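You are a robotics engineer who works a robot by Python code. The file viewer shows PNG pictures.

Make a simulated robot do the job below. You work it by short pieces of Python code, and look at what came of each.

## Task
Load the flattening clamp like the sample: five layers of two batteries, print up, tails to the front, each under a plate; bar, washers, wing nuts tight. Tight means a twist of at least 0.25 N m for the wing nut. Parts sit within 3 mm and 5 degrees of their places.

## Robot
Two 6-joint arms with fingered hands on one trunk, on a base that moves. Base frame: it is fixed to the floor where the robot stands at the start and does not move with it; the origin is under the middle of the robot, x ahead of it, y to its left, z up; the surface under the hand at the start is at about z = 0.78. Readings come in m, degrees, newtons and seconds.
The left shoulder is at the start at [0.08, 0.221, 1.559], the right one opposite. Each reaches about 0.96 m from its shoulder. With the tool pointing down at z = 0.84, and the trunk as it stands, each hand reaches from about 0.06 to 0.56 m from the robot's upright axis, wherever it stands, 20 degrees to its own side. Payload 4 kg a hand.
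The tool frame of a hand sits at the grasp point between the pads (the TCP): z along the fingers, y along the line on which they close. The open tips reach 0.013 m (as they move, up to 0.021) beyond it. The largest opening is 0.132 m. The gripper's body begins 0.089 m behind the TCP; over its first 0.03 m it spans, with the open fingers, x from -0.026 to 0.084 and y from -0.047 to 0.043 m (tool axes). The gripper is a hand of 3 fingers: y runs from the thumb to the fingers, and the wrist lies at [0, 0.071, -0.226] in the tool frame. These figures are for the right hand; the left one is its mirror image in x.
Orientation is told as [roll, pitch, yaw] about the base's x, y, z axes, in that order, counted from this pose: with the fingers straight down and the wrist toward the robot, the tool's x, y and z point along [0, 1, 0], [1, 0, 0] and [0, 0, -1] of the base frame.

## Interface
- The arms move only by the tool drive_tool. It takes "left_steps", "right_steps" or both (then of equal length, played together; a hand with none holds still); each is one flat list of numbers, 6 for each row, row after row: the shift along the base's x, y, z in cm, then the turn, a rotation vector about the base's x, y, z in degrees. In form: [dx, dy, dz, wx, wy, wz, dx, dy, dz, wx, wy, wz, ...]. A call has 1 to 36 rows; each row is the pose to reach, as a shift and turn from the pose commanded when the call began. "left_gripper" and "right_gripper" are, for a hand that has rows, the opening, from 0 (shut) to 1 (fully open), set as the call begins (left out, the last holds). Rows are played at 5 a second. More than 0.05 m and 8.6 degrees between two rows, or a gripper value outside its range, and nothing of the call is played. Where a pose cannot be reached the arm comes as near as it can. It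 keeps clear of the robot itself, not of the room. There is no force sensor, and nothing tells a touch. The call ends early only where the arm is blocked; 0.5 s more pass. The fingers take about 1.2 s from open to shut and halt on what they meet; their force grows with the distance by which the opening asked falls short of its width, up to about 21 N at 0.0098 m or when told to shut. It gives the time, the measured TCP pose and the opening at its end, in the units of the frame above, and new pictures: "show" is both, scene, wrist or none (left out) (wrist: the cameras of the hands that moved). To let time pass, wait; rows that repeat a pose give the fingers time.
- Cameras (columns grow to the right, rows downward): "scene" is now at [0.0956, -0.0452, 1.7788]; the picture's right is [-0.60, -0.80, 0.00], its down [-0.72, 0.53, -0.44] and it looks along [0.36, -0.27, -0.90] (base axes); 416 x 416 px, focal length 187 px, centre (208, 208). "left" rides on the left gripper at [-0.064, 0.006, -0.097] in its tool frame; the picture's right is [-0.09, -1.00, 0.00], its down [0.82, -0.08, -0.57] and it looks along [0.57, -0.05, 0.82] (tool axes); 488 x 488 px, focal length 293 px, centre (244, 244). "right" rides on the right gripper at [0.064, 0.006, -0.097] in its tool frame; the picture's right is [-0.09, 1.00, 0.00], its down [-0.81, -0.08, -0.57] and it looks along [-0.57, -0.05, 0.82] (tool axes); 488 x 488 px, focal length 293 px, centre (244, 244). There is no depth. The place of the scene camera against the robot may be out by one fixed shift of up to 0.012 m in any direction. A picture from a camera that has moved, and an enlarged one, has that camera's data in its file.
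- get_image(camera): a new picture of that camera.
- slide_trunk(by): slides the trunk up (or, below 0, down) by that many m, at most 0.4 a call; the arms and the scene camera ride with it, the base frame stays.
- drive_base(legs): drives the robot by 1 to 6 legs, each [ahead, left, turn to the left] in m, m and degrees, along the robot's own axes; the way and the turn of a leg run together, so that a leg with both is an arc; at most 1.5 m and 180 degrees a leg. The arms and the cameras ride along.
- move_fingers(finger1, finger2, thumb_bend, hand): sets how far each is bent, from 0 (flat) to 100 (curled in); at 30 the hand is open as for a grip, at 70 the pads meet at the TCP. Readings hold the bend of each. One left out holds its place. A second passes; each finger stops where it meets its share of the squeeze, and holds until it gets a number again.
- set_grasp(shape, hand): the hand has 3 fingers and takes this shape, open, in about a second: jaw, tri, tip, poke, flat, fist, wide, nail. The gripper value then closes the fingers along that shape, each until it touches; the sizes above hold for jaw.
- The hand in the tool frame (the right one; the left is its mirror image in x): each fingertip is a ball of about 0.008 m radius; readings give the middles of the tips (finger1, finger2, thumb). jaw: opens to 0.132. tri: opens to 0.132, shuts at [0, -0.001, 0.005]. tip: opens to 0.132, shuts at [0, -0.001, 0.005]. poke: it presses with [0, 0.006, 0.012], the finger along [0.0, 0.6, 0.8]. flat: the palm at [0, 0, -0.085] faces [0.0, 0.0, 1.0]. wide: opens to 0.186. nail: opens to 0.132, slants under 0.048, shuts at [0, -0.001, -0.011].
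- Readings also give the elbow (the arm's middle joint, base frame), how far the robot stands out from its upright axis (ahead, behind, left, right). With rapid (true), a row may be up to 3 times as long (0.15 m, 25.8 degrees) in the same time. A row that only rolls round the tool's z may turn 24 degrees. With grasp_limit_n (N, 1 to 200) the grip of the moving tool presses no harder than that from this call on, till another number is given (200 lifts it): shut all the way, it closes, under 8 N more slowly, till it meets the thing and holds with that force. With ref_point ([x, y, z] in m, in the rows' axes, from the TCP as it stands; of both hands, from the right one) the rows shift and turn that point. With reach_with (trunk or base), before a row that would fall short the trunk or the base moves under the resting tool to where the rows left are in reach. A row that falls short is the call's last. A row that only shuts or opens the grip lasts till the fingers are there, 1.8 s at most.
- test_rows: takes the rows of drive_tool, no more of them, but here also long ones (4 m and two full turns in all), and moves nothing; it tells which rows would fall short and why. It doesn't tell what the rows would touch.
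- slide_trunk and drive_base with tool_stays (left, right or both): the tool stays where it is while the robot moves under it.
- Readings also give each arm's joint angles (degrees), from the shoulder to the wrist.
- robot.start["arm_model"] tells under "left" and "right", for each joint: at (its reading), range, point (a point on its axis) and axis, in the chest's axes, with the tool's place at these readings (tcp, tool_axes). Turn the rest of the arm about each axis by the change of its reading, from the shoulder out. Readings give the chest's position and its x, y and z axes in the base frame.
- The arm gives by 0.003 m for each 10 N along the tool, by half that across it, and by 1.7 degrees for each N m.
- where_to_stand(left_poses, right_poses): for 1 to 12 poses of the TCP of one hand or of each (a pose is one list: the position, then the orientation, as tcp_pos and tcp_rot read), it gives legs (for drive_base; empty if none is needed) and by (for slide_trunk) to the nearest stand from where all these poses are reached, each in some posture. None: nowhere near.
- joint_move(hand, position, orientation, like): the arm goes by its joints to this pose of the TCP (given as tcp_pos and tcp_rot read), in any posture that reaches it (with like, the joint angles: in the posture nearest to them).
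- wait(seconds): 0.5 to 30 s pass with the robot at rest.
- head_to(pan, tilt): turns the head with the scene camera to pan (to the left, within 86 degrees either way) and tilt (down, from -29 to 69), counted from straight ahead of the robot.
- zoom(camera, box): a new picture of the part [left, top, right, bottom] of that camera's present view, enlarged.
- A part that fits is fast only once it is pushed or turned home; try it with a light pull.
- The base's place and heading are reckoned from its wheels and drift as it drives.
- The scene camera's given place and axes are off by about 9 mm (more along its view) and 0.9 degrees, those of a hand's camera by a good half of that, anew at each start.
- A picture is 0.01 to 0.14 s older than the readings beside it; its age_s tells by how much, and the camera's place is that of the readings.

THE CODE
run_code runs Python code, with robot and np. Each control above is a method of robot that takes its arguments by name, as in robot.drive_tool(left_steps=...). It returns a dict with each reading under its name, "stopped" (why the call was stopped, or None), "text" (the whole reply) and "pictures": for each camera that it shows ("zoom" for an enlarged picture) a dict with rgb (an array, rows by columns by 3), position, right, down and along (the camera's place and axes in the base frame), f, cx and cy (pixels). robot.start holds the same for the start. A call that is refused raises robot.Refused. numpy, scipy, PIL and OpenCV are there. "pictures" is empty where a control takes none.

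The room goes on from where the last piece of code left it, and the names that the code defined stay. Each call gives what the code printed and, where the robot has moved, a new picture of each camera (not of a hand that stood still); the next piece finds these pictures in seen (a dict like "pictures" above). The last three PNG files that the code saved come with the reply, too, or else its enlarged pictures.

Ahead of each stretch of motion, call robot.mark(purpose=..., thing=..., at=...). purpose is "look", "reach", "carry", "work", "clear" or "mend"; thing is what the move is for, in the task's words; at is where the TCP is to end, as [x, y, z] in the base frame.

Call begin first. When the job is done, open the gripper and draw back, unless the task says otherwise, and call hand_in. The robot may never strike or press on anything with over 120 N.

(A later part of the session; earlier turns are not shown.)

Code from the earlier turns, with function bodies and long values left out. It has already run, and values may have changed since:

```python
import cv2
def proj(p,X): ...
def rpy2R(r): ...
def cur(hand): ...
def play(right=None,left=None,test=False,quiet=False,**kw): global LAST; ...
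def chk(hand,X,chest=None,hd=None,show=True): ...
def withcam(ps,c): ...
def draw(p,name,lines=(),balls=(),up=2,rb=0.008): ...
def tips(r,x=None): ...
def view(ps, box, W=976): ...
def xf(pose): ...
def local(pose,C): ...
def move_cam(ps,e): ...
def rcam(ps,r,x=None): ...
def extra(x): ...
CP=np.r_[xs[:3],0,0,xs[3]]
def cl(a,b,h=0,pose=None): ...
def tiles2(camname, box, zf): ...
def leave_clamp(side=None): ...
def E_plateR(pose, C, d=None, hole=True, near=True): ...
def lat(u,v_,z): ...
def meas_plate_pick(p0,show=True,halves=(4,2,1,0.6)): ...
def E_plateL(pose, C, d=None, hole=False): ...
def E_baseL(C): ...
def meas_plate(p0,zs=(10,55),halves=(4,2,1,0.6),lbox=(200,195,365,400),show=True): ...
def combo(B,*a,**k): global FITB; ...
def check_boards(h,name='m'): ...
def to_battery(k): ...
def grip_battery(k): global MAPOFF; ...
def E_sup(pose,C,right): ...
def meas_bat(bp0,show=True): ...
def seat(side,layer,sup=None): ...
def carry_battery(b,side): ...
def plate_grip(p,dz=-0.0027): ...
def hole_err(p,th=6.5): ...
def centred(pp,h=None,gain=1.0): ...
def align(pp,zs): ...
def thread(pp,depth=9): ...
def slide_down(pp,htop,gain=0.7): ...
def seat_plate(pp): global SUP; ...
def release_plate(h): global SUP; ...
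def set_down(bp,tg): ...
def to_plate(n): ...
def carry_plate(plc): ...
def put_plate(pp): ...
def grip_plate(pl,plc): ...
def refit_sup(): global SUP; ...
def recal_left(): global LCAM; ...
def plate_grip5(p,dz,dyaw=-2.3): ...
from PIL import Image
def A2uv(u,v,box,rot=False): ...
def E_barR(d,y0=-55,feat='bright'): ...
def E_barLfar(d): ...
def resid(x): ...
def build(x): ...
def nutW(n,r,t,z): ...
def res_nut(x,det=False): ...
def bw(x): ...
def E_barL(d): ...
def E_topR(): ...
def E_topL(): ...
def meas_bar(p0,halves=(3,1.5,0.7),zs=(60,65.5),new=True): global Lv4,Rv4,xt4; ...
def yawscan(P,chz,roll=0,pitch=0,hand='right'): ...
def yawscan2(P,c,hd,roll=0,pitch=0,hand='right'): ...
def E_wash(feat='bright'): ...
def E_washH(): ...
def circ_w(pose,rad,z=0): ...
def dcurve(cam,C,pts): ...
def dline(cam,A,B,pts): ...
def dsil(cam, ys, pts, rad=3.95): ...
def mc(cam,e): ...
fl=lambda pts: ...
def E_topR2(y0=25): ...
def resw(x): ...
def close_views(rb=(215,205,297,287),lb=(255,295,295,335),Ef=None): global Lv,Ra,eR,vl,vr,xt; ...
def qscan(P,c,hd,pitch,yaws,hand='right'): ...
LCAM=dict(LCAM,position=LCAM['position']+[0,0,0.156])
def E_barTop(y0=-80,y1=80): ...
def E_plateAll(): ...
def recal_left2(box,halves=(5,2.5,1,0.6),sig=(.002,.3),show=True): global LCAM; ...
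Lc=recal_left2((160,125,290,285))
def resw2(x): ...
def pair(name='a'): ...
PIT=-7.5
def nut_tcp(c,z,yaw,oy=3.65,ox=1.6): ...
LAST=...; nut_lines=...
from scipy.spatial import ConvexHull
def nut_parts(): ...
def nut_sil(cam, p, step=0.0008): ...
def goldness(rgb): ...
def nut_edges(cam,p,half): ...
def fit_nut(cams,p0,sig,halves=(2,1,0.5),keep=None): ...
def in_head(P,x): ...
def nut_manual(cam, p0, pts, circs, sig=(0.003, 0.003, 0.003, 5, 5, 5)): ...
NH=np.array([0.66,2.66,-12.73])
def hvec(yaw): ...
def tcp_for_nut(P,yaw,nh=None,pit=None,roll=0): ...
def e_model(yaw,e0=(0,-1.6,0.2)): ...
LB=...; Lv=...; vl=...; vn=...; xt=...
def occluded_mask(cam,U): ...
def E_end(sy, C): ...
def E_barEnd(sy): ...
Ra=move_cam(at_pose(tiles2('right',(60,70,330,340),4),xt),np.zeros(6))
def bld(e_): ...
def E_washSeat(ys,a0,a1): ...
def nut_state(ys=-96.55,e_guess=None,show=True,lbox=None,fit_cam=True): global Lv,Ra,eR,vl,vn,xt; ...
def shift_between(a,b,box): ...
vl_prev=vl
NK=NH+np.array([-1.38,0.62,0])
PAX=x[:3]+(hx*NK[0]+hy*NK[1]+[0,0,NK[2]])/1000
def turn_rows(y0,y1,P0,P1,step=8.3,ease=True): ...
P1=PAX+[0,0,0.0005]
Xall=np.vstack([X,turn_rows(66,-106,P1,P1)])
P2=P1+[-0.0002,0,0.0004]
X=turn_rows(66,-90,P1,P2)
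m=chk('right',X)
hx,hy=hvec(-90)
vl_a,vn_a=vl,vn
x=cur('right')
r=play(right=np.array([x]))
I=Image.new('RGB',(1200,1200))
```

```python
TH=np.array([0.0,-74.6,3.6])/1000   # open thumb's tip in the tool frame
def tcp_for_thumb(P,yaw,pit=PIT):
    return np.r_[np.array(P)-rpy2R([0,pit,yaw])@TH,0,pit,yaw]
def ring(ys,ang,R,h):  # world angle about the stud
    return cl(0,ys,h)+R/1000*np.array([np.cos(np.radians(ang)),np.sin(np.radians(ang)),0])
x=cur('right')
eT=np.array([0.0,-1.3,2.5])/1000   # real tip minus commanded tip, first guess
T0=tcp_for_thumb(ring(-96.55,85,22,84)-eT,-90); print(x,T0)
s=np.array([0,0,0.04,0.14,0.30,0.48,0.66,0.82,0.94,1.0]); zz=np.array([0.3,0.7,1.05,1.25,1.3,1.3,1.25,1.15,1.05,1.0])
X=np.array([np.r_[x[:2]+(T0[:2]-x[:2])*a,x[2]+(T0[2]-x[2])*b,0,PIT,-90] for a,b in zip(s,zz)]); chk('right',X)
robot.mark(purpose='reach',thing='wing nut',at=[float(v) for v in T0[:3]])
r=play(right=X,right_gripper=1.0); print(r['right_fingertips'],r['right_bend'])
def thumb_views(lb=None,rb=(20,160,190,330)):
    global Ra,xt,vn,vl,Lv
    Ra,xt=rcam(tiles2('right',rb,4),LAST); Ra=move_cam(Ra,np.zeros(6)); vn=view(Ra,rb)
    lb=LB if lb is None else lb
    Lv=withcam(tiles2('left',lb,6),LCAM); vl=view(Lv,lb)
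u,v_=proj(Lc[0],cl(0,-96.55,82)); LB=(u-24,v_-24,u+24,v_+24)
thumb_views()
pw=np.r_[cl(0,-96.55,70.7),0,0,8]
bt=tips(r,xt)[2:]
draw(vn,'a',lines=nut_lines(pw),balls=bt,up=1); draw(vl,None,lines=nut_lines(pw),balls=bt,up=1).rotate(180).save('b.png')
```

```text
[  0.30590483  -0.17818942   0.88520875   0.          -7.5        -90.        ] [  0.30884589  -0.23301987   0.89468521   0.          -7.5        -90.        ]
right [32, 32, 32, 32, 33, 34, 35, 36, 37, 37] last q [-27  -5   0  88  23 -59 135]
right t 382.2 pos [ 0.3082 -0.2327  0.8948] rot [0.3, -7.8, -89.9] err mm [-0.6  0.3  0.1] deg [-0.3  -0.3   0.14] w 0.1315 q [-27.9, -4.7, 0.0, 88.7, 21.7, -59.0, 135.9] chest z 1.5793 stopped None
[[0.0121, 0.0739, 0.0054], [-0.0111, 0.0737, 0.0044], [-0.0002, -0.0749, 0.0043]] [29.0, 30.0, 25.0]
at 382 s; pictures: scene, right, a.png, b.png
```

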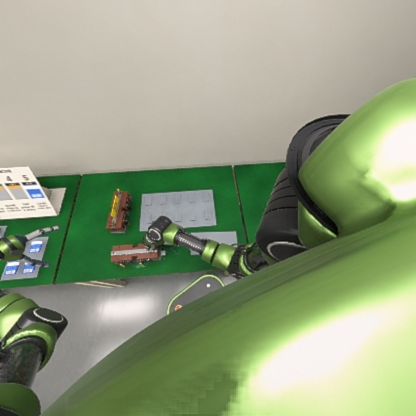

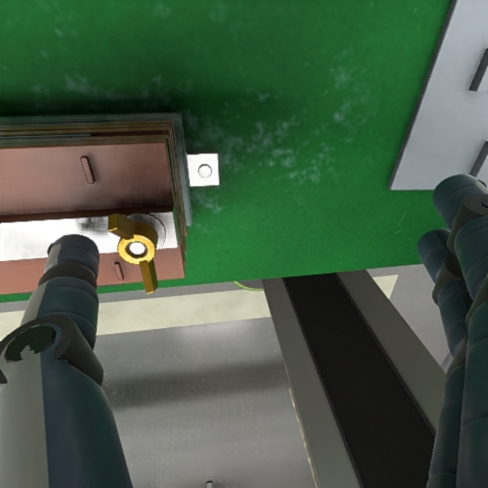

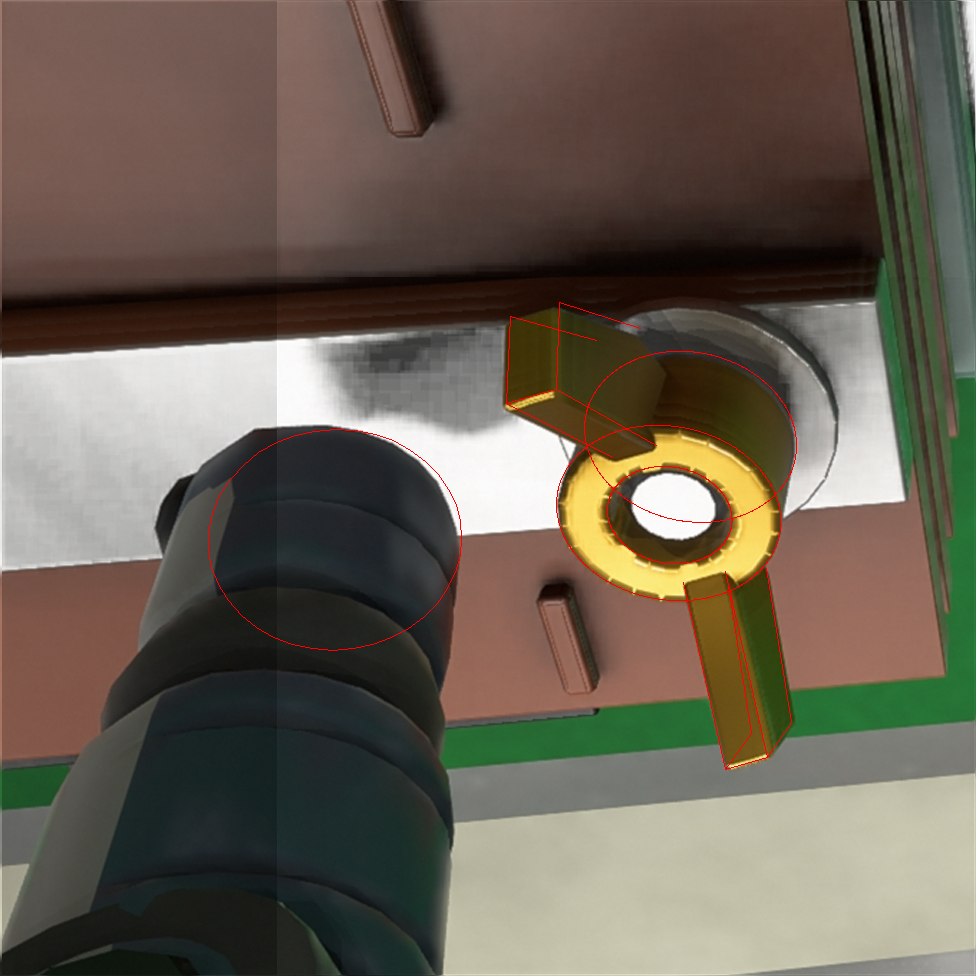

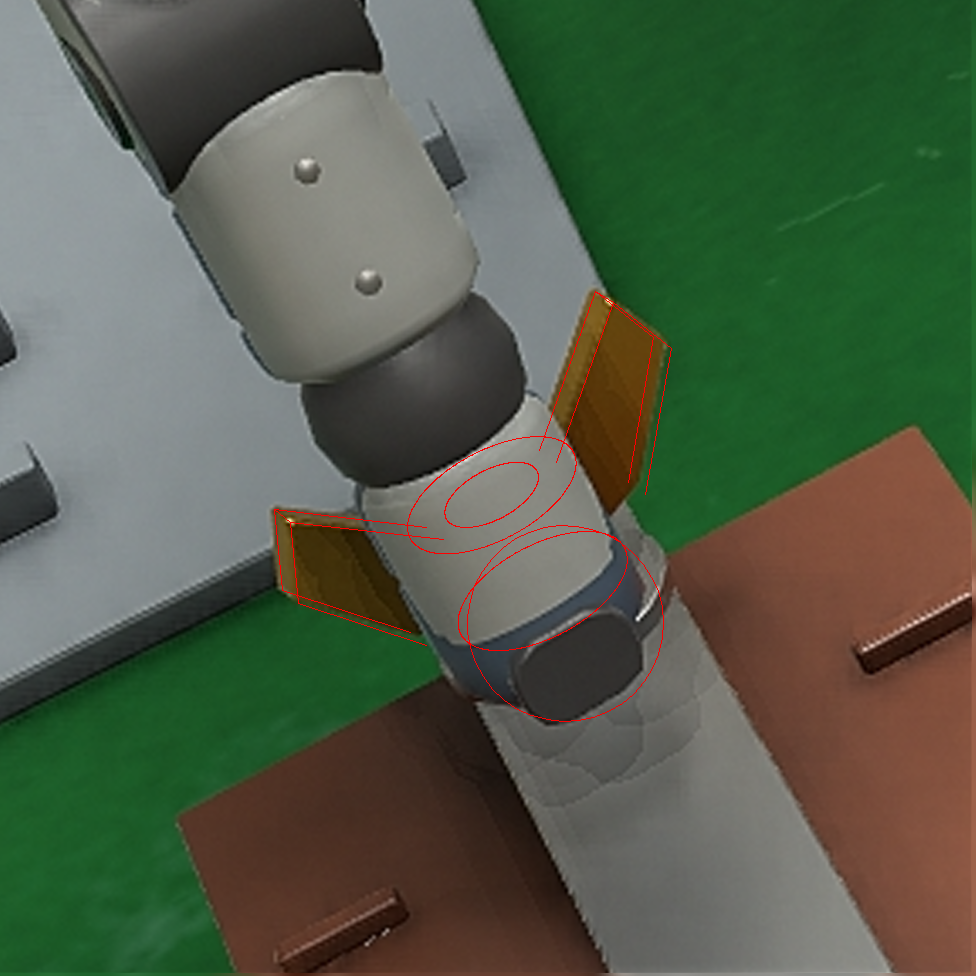

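```python
pw=fit_nut([vn],np.r_[cl(0,-96.55,70.7),0,0,8],[.002,.002,.002,.01,.01,3],halves=(1,0.5)); print((local(CP,pw[:3])*1000-[0,-96.55,0]).round(2),pw[5].round(1))
print('thumb predicted',(local(CP,bt[0])*1000-[0,-96.55,0]).round(1))
eT=np.array([1.2,-0.5,2.3])/1000
def stir_rows(ys,a0,a1,y0,y1,R0,R1,h0,h1,step=20,pit=PIT):
    n=int(np.ceil(abs(a1-a0)/step))+1; k=np.arange(1,n+1.); s=np.clip((k-0.5)/(n-1),0,1)
    return np.array([tcp_for_thumb(ring(ys,a0+(a1-a0)*t,R0+(R1-R0)*min(1,t*n/2),h0+(h1-h0)*t)-eT,y0+(y1-y0)*t,pit) for t in s])
PSI=8.0; LEAD=30.0
X=stir_rows(-96.55,85,PSI+LEAD-400,-90,-15,22,19.5,84,83.2); m=chk('right',X); print(len(X))
r=play(right=X,test=True)
if min(m)>=4 and 'fall short' not in r['text']:
    robot.mark(purpose='work',thing='wing nut',at=[float(v) for v in X[-1][:3]])
    r=play(right=X); print(r['right_fingertips'],r['right_bend'])
    thumb_views(rb=(0,150,190,340))
    pw=np.r_[cl(0,-96.55,69.4),0,0,PSI-400]
    bt=tips(r,xt)[2:]
    draw(vn,'a',lines=nut_lines(pw),balls=bt,up=1); draw(vl,None,lines=nut_lines(pw),balls=bt,up=1).rotate(180).save('b.png')
```

```text
123/133 med 0.08
[-1.44  0.62 68.89] 9.2
thumb predicted [-0.4 23.5 80.4]
right [39, 45, 50, 49, 46, 44, 42, 40, 39, 37, 36, 35, 34, 32, 31, 30, 29, 28, 26, 25, 23, 22, 21, 20] last q [-20  17   0  61  28 -95  58]
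24
every row is in reach
right fingertips at the last pose, as now bent (base frame): [[0.471, -0.21, 0.899], [0.465, -0.233, 0.899], [0.325, -0.184, 0.88]]
right t 387.7 pos [ 0.3968 -0.2023  0.8933] rot [0.3, -7.4, -15.6] err mm [ 0.6 -0.4 -0.8] deg [ 0.31  0.02 -0.56] w 0.13 q [-19.8, 16.3, 0.0, 62.7, 28.2, -95.4, 58.9] chest z 1.5807 stopped None
[[0.0121, 0.0739, 0.0054], [-0.0111, 0.0737, 0.0044], [-0.0002, -0.0717, 0.0048]] [30.0, 30.0, 31.0]
at 388 s; pictures: scene, right, a.png, b.png
```

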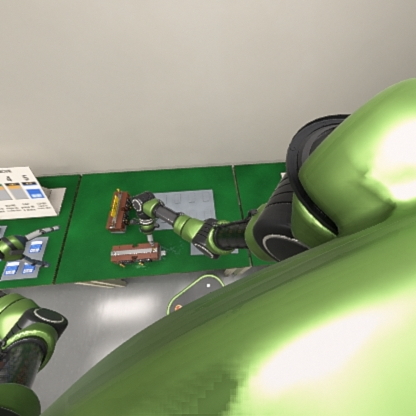

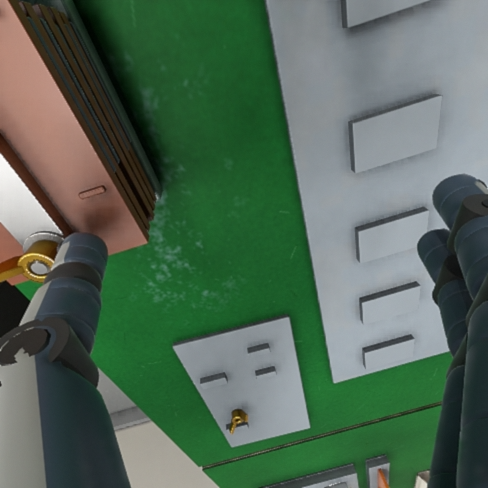

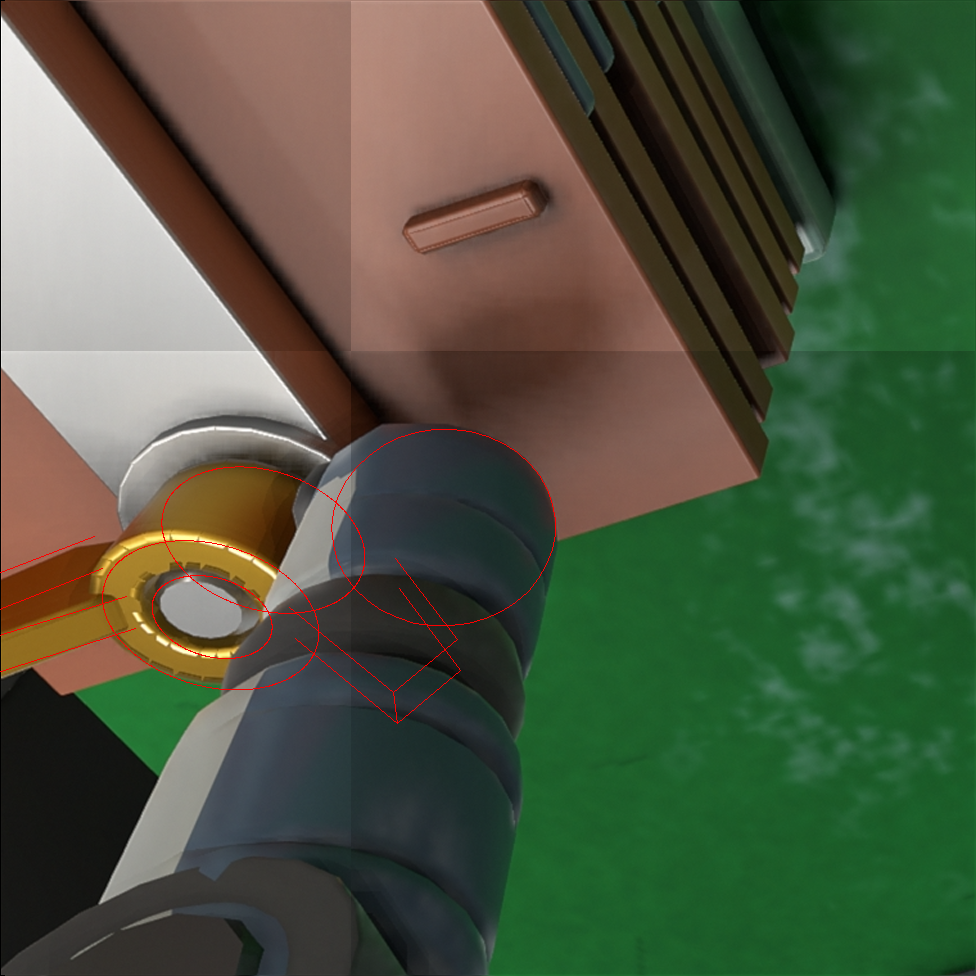

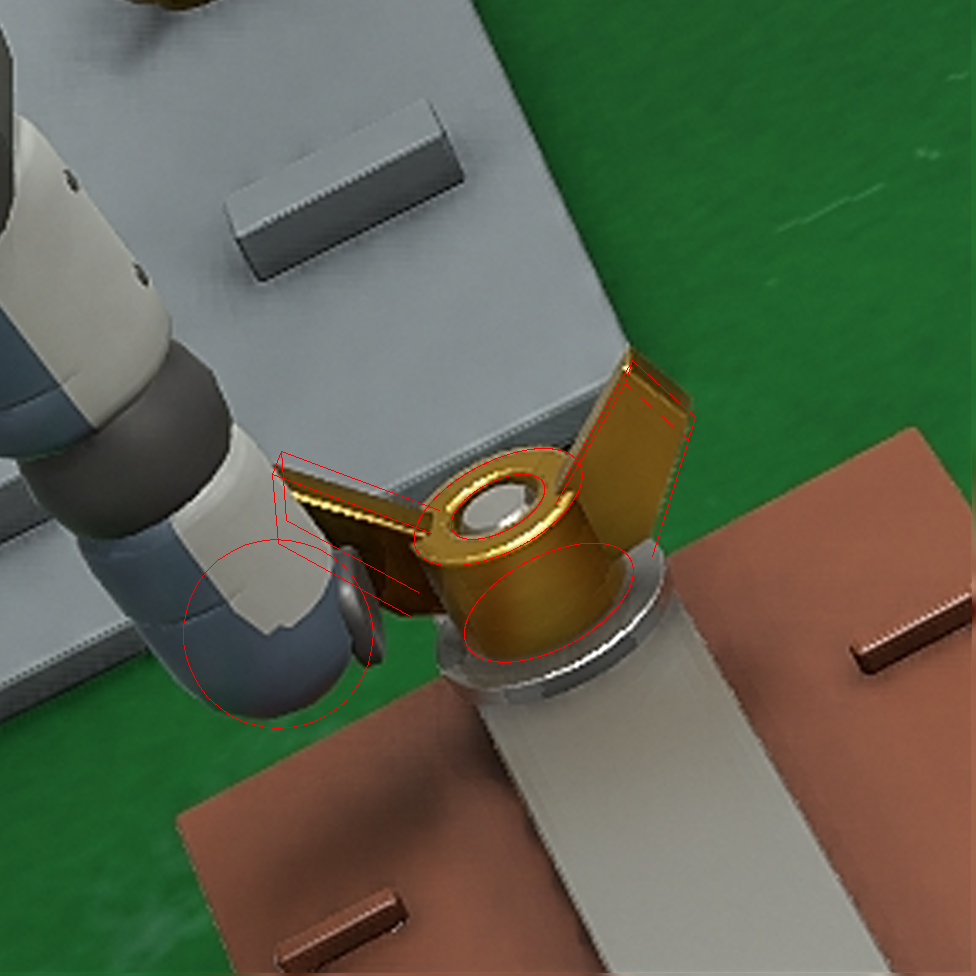

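```python
def nut_angle(psi_guess,ys=-96.55,z=69.2,show=True,rng=40):
    # wing angle and height from the left camera: coarse search on the gold mask, then an outline fit
    g=goldness(np.asarray(vl['rgb']))>0.3; best=[]
    for a in np.arange(psi_guess-rng,psi_guess+rng+1,2.0):
        p=np.r_[cl(0,ys,z),0,0,a]; R_,t_=xf(p); M=np.zeros(g.shape,np.uint8)
        for V in nut_parts():
            U=proj(vl,V@R_.T+t_); cv2.fillConvexPoly(M,np.round(U[ConvexHull(U).vertices]).astype(np.int32),1)
        best.append(((g&(M>0)).sum(),a))
    a=max(best)[1]
    p=fit_nut([vl],np.r_[cl(0,ys,z),0,0,a],[.0003,.0001,.001,.01,.01,4],halves=(1,0.5))
    print('wing angle %.1f (coarse %.0f)'%(p[5],a),'base',(local(CP,p[:3])*1000-[0,ys,0]).round(2))
    if show: draw(vl,None,lines=nut_lines(p),up=1).rotate(180).save('b.png')
    return p
def load(r):
    x=cur('right'); dy=(r['right_tcp_rot'][2]-x[5]+180)%360-180; hx,hy=hvec(x[5]); d=(np.array(r['right_tcp_pos'])-x[:3])*1000
    print('yaw give %.2f deg -> %.1f N at the thumb; TCP give side %.1f ahead %.1f up %.1f; thumb'%(dy,dy/1.7/0.073,d@hx,d@hy,d[2]),r['right_fingertips'][2])
p=nut_angle(-30,show=False); load(LAST)
A0=PSI+LEAD-400
X=stir_rows(-96.55,A0,A0-120,-15,-15,19.5,19.5,83.2,82.8,step=17.5); m=chk('right',X)
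robot.mark(purpose='work',thing='wing nut',at=[float(v) for v in X[-1][:3]])
r=play(right=X); load(r); A0-=120
thumb_views(rb=(0,150,190,340)); p=nut_angle(A0-LEAD+10)
Image.fromarray(vn['rgb']).save('a.png')
```

```text
80/117 med 0.16
wing angle -25.1 (coarse -26) base [ 0.21 -0.02 69.67]
yaw give -0.60 deg -> -4.8 N at the thumb; TCP give side -0.2 ahead 0.7 up -0.8; thumb [-0.0002, -0.0717, 0.0048]
right [20, 19, 19, 18, 18, 18, 18, 18] last q [-21  11   0  69  28 -97  60]
right t 390.0 pos [ 0.366  -0.2186  0.8945] rot [0.0, -7.5, -14.9] err mm [-0.4 -0.8  0.8] deg [-0.  -0.   0.1] w 0.1303 q [-21.1, 10.6, 0.0, 70.7, 28.2, -97.2, 60.8] chest z 1.5802 stopped None
yaw give 0.10 deg -> 0.8 N at the thumb; TCP give side -0.9 ahead -0.2 up 0.8; thumb [-0.0004, -0.0753, 0.0032]
104/129 med 0.13
wing angle -511.5 (coarse -512) base [ 0.15 -0.01 69.24]
at 390 s; pictures: scene, right, b.png, a.png
```

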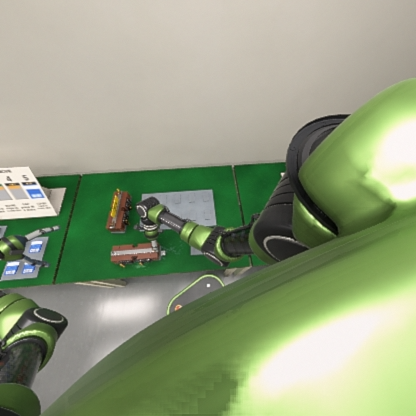

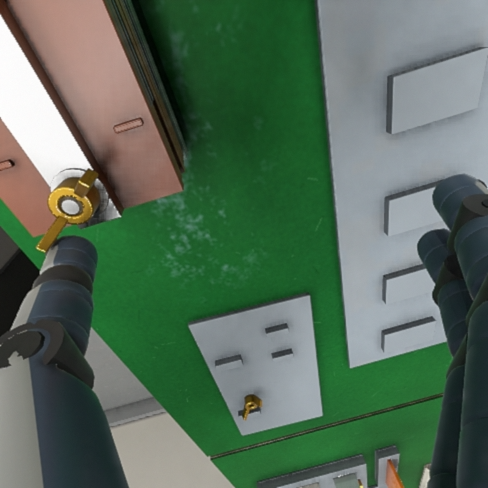

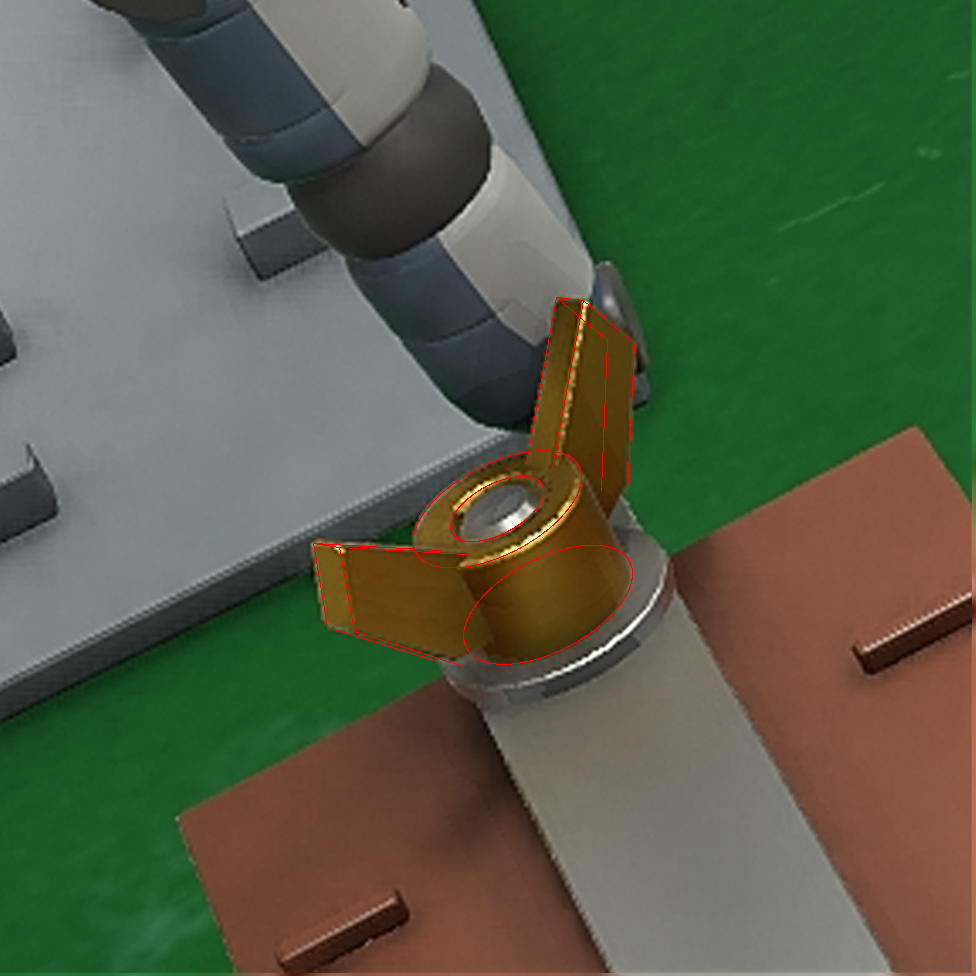

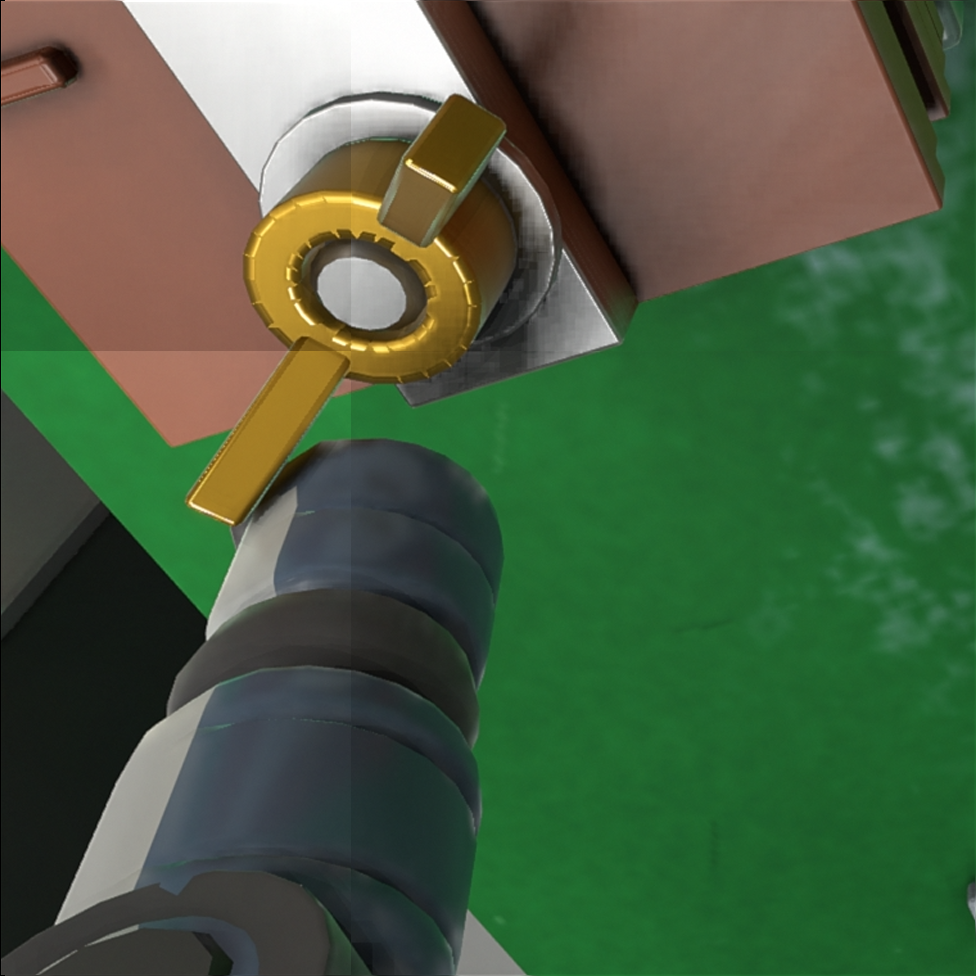

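```python
YAW=-15.0; psi=p[5]
def push_step(da,yaw1,ys=-96.55,R=19.2,h=82.6):
    global A0,YAW,psi,r,p
    X=stir_rows(ys,A0,A0-da,YAW,yaw1,R,R,h,h,step=min(15,8.0*da/max(abs(yaw1-YAW),1e-6))); m=chk('right',X,show=False)
    if min(m)<3: print('limit',m); return None
    robot.mark(purpose='work',thing='wing nut',at=[float(v) for v in X[-1][:3]])
    r=play(right=X,quiet=True); A0-=da; YAW=yaw1; load(r)
    thumb_views(rb=(0,150,190,340)); p=nut_angle(psi-da/2,ys=ys,rng=da/2+14,z=69); lag=p[5]-(A0-LEAD); psi=p[5]
    dy=(r['right_tcp_rot'][2]-YAW+180)%360-180
    print('  thumb at %.0f, nut lags %.1f deg, hand yaw %.0f'%(A0,lag,YAW)); return lag,dy
for da,y1 in ((50,-20),(35,-52),(30,-82)):
    o=push_step(da,y1)
    if o is None or o[0]>9 or abs(o[1])>0.9: break
Image.fromarray(vn['rgb']).save('a.png')
```

```text
yaw give 0.40 deg -> 3.2 N at the thumb; TCP give side -1.3 ahead 0.5 up 0.9; thumb [0.0007, -0.0765, 0.0035]
102/138 med 0.15
wing angle -556.5 (coarse -556) base [ 0.3  -0.02 69.29]
  thumb at -532, nut lags 5.5 deg, hand yaw -20
yaw give 0.60 deg -> 4.8 N at the thumb; TCP give side 0.1 ahead 0.6 up 0.0; thumb [0.0007, -0.0765, 0.0035]
90/118 med 0.15
wing angle -591.6 (coarse -590) base [ 0.42  0.01 68.89]
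  thumb at -567, nut lags 5.4 deg, hand yaw -52
yaw give 0.10 deg -> 0.8 N at the thumb; TCP give side -0.2 ahead 0.8 up 1.1; thumb [-0.0003, -0.0743, 0.0038]
60/82 med 0.11
wing angle -624.3 (coarse -624) base [ 0.08 -0.   68.83]
  thumb at -597, nut lags 2.7 deg, hand yaw -82
at 395 s; pictures: scene, right, b.png, a.png
```

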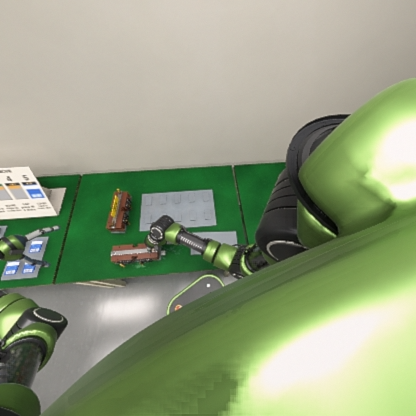

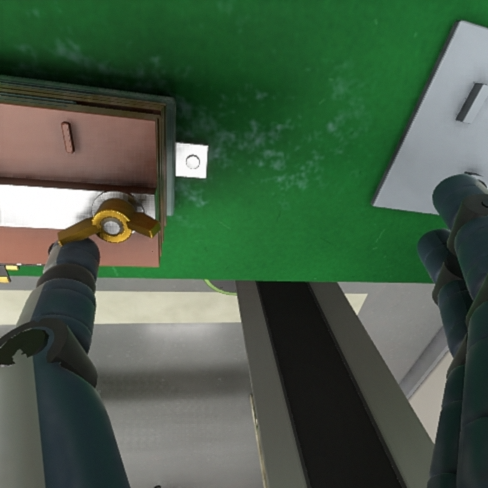

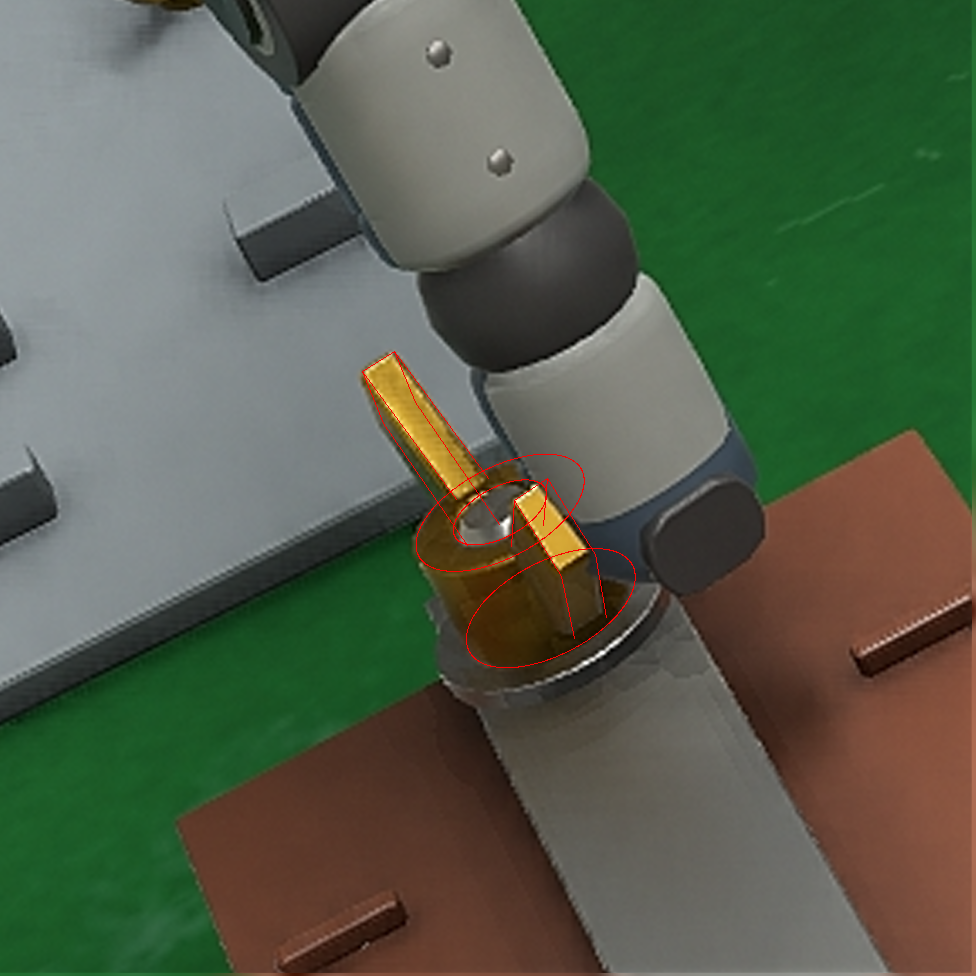

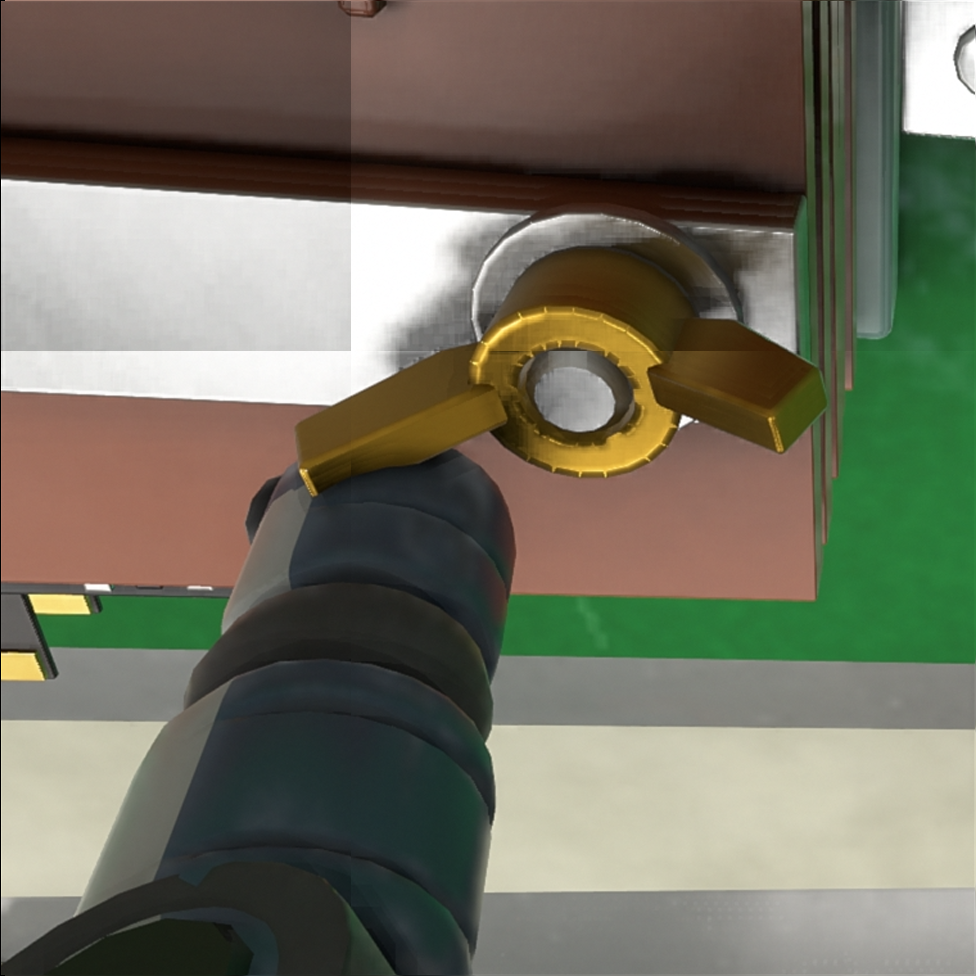

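```python
o=push_step(35,-103)
Image.fromarray(vn['rgb']).save('a.png')
print(LAST["right joints allow a turn about the tool's z of"],LAST['right_joint angles'])
```

```text
yaw give 0.50 deg -> 4.0 N at the thumb; TCP give side -1.0 ahead -0.1 up 0.6; thumb [-0.0003, -0.0743, 0.0038]
14/15 med 0.11
wing angle -658.0 (coarse -665) base [-0.31 -0.03 69.37]
  thumb at -632, nut lags 4.0 deg, hand yaw -103
[10.0, -110.0] [-31.7, -7.1, 0.0, 91.0, 13.5, -54.0, 154.4]
at 396 s; pictures: scene, right, b.png, a.png
```

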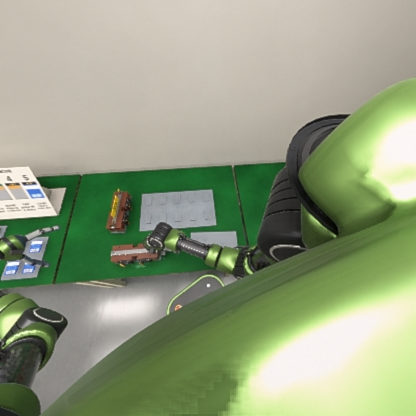

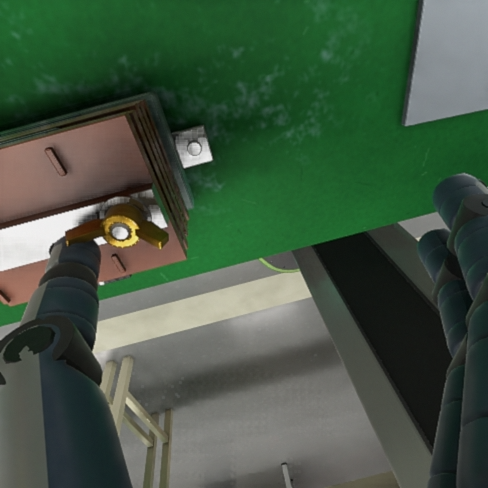

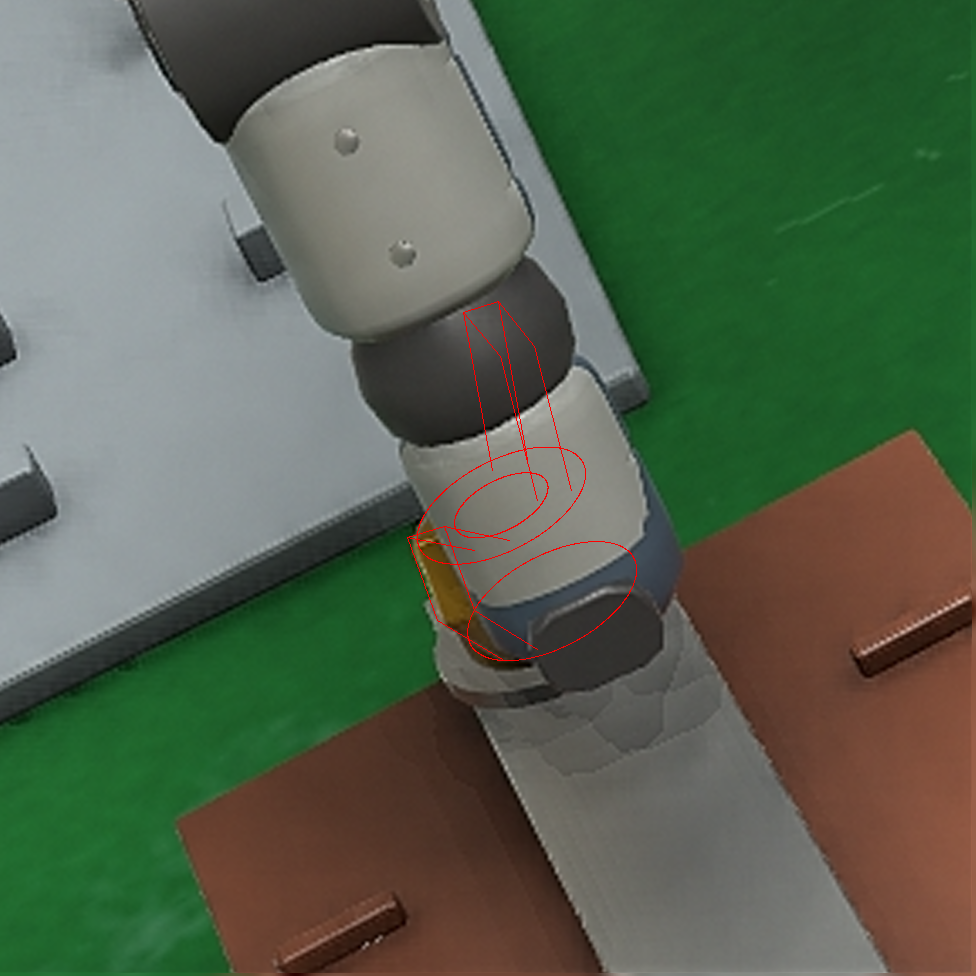

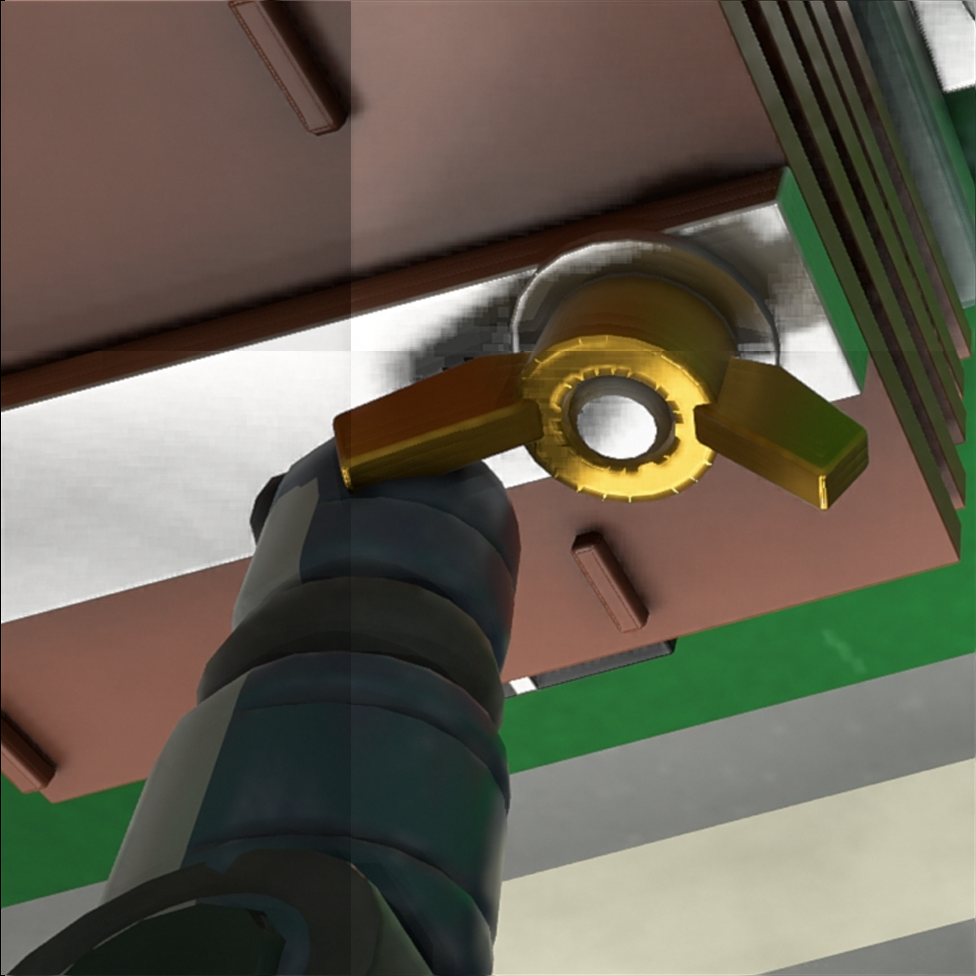

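```python
o=push_step(55,-12)
Image.fromarray(vn['rgb']).save('a.png')
```

```text
yaw give -0.20 deg -> -1.6 N at the thumb; TCP give side -0.6 ahead 0.7 up 1.0; thumb [0.0, -0.0731, 0.0051]
83/105 med 0.15
wing angle -710.4 (coarse -711) base [ 0.09 -0.02 68.74]
  thumb at -687, nut lags 6.6 deg, hand yaw -12
at 399 s; pictures: scene, right, b.png, a.png
```

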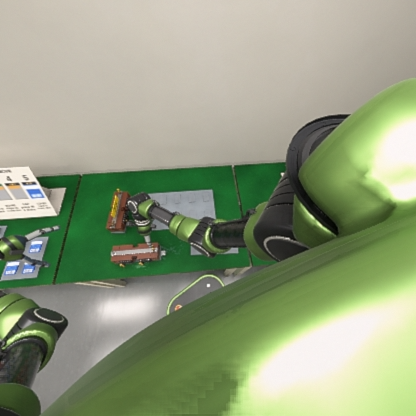

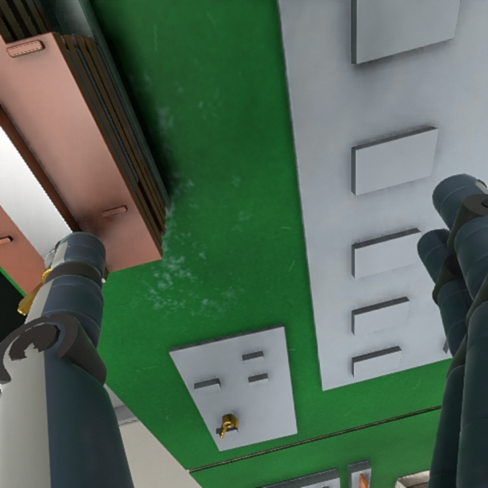

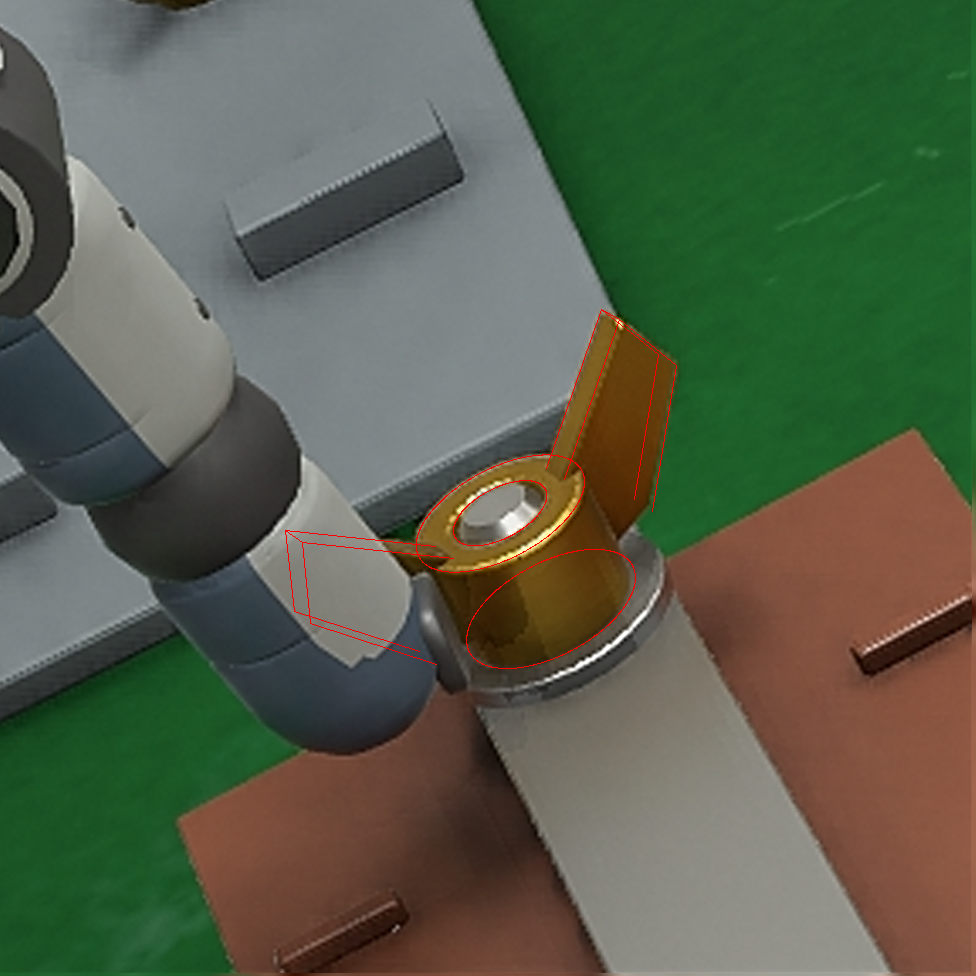

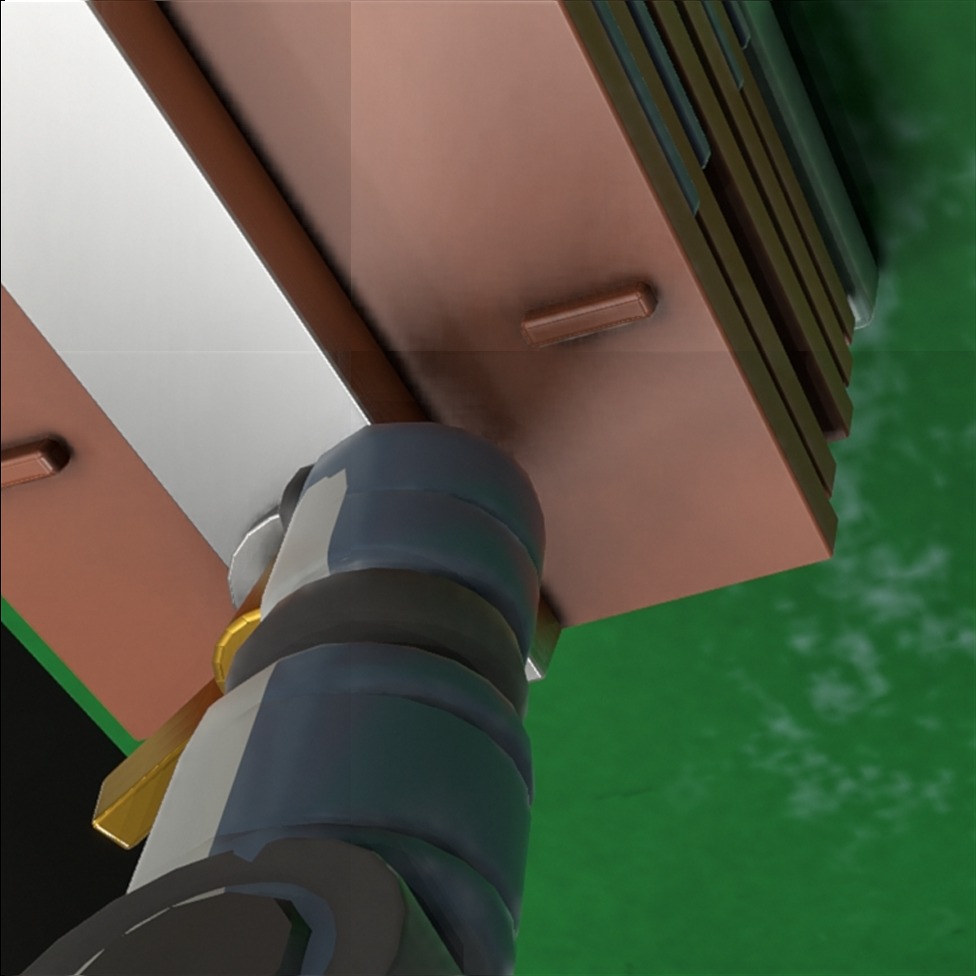

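```python
o=push_step(55,-42)
Image.fromarray(vn['rgb']).save('a.png')
```

```text
yaw give -0.30 deg -> -2.4 N at the thumb; TCP give side 1.0 ahead 0.6 up 0.6; thumb [0.0003, -0.0769, 0.004]
70/100 med 0.19
wing angle -761.4 (coarse -761) base [ 0.15 -0.01 68.85]
  thumb at -742, nut lags 10.6 deg, hand yaw -42
at 401 s; pictures: scene, right, b.png, a.png
```

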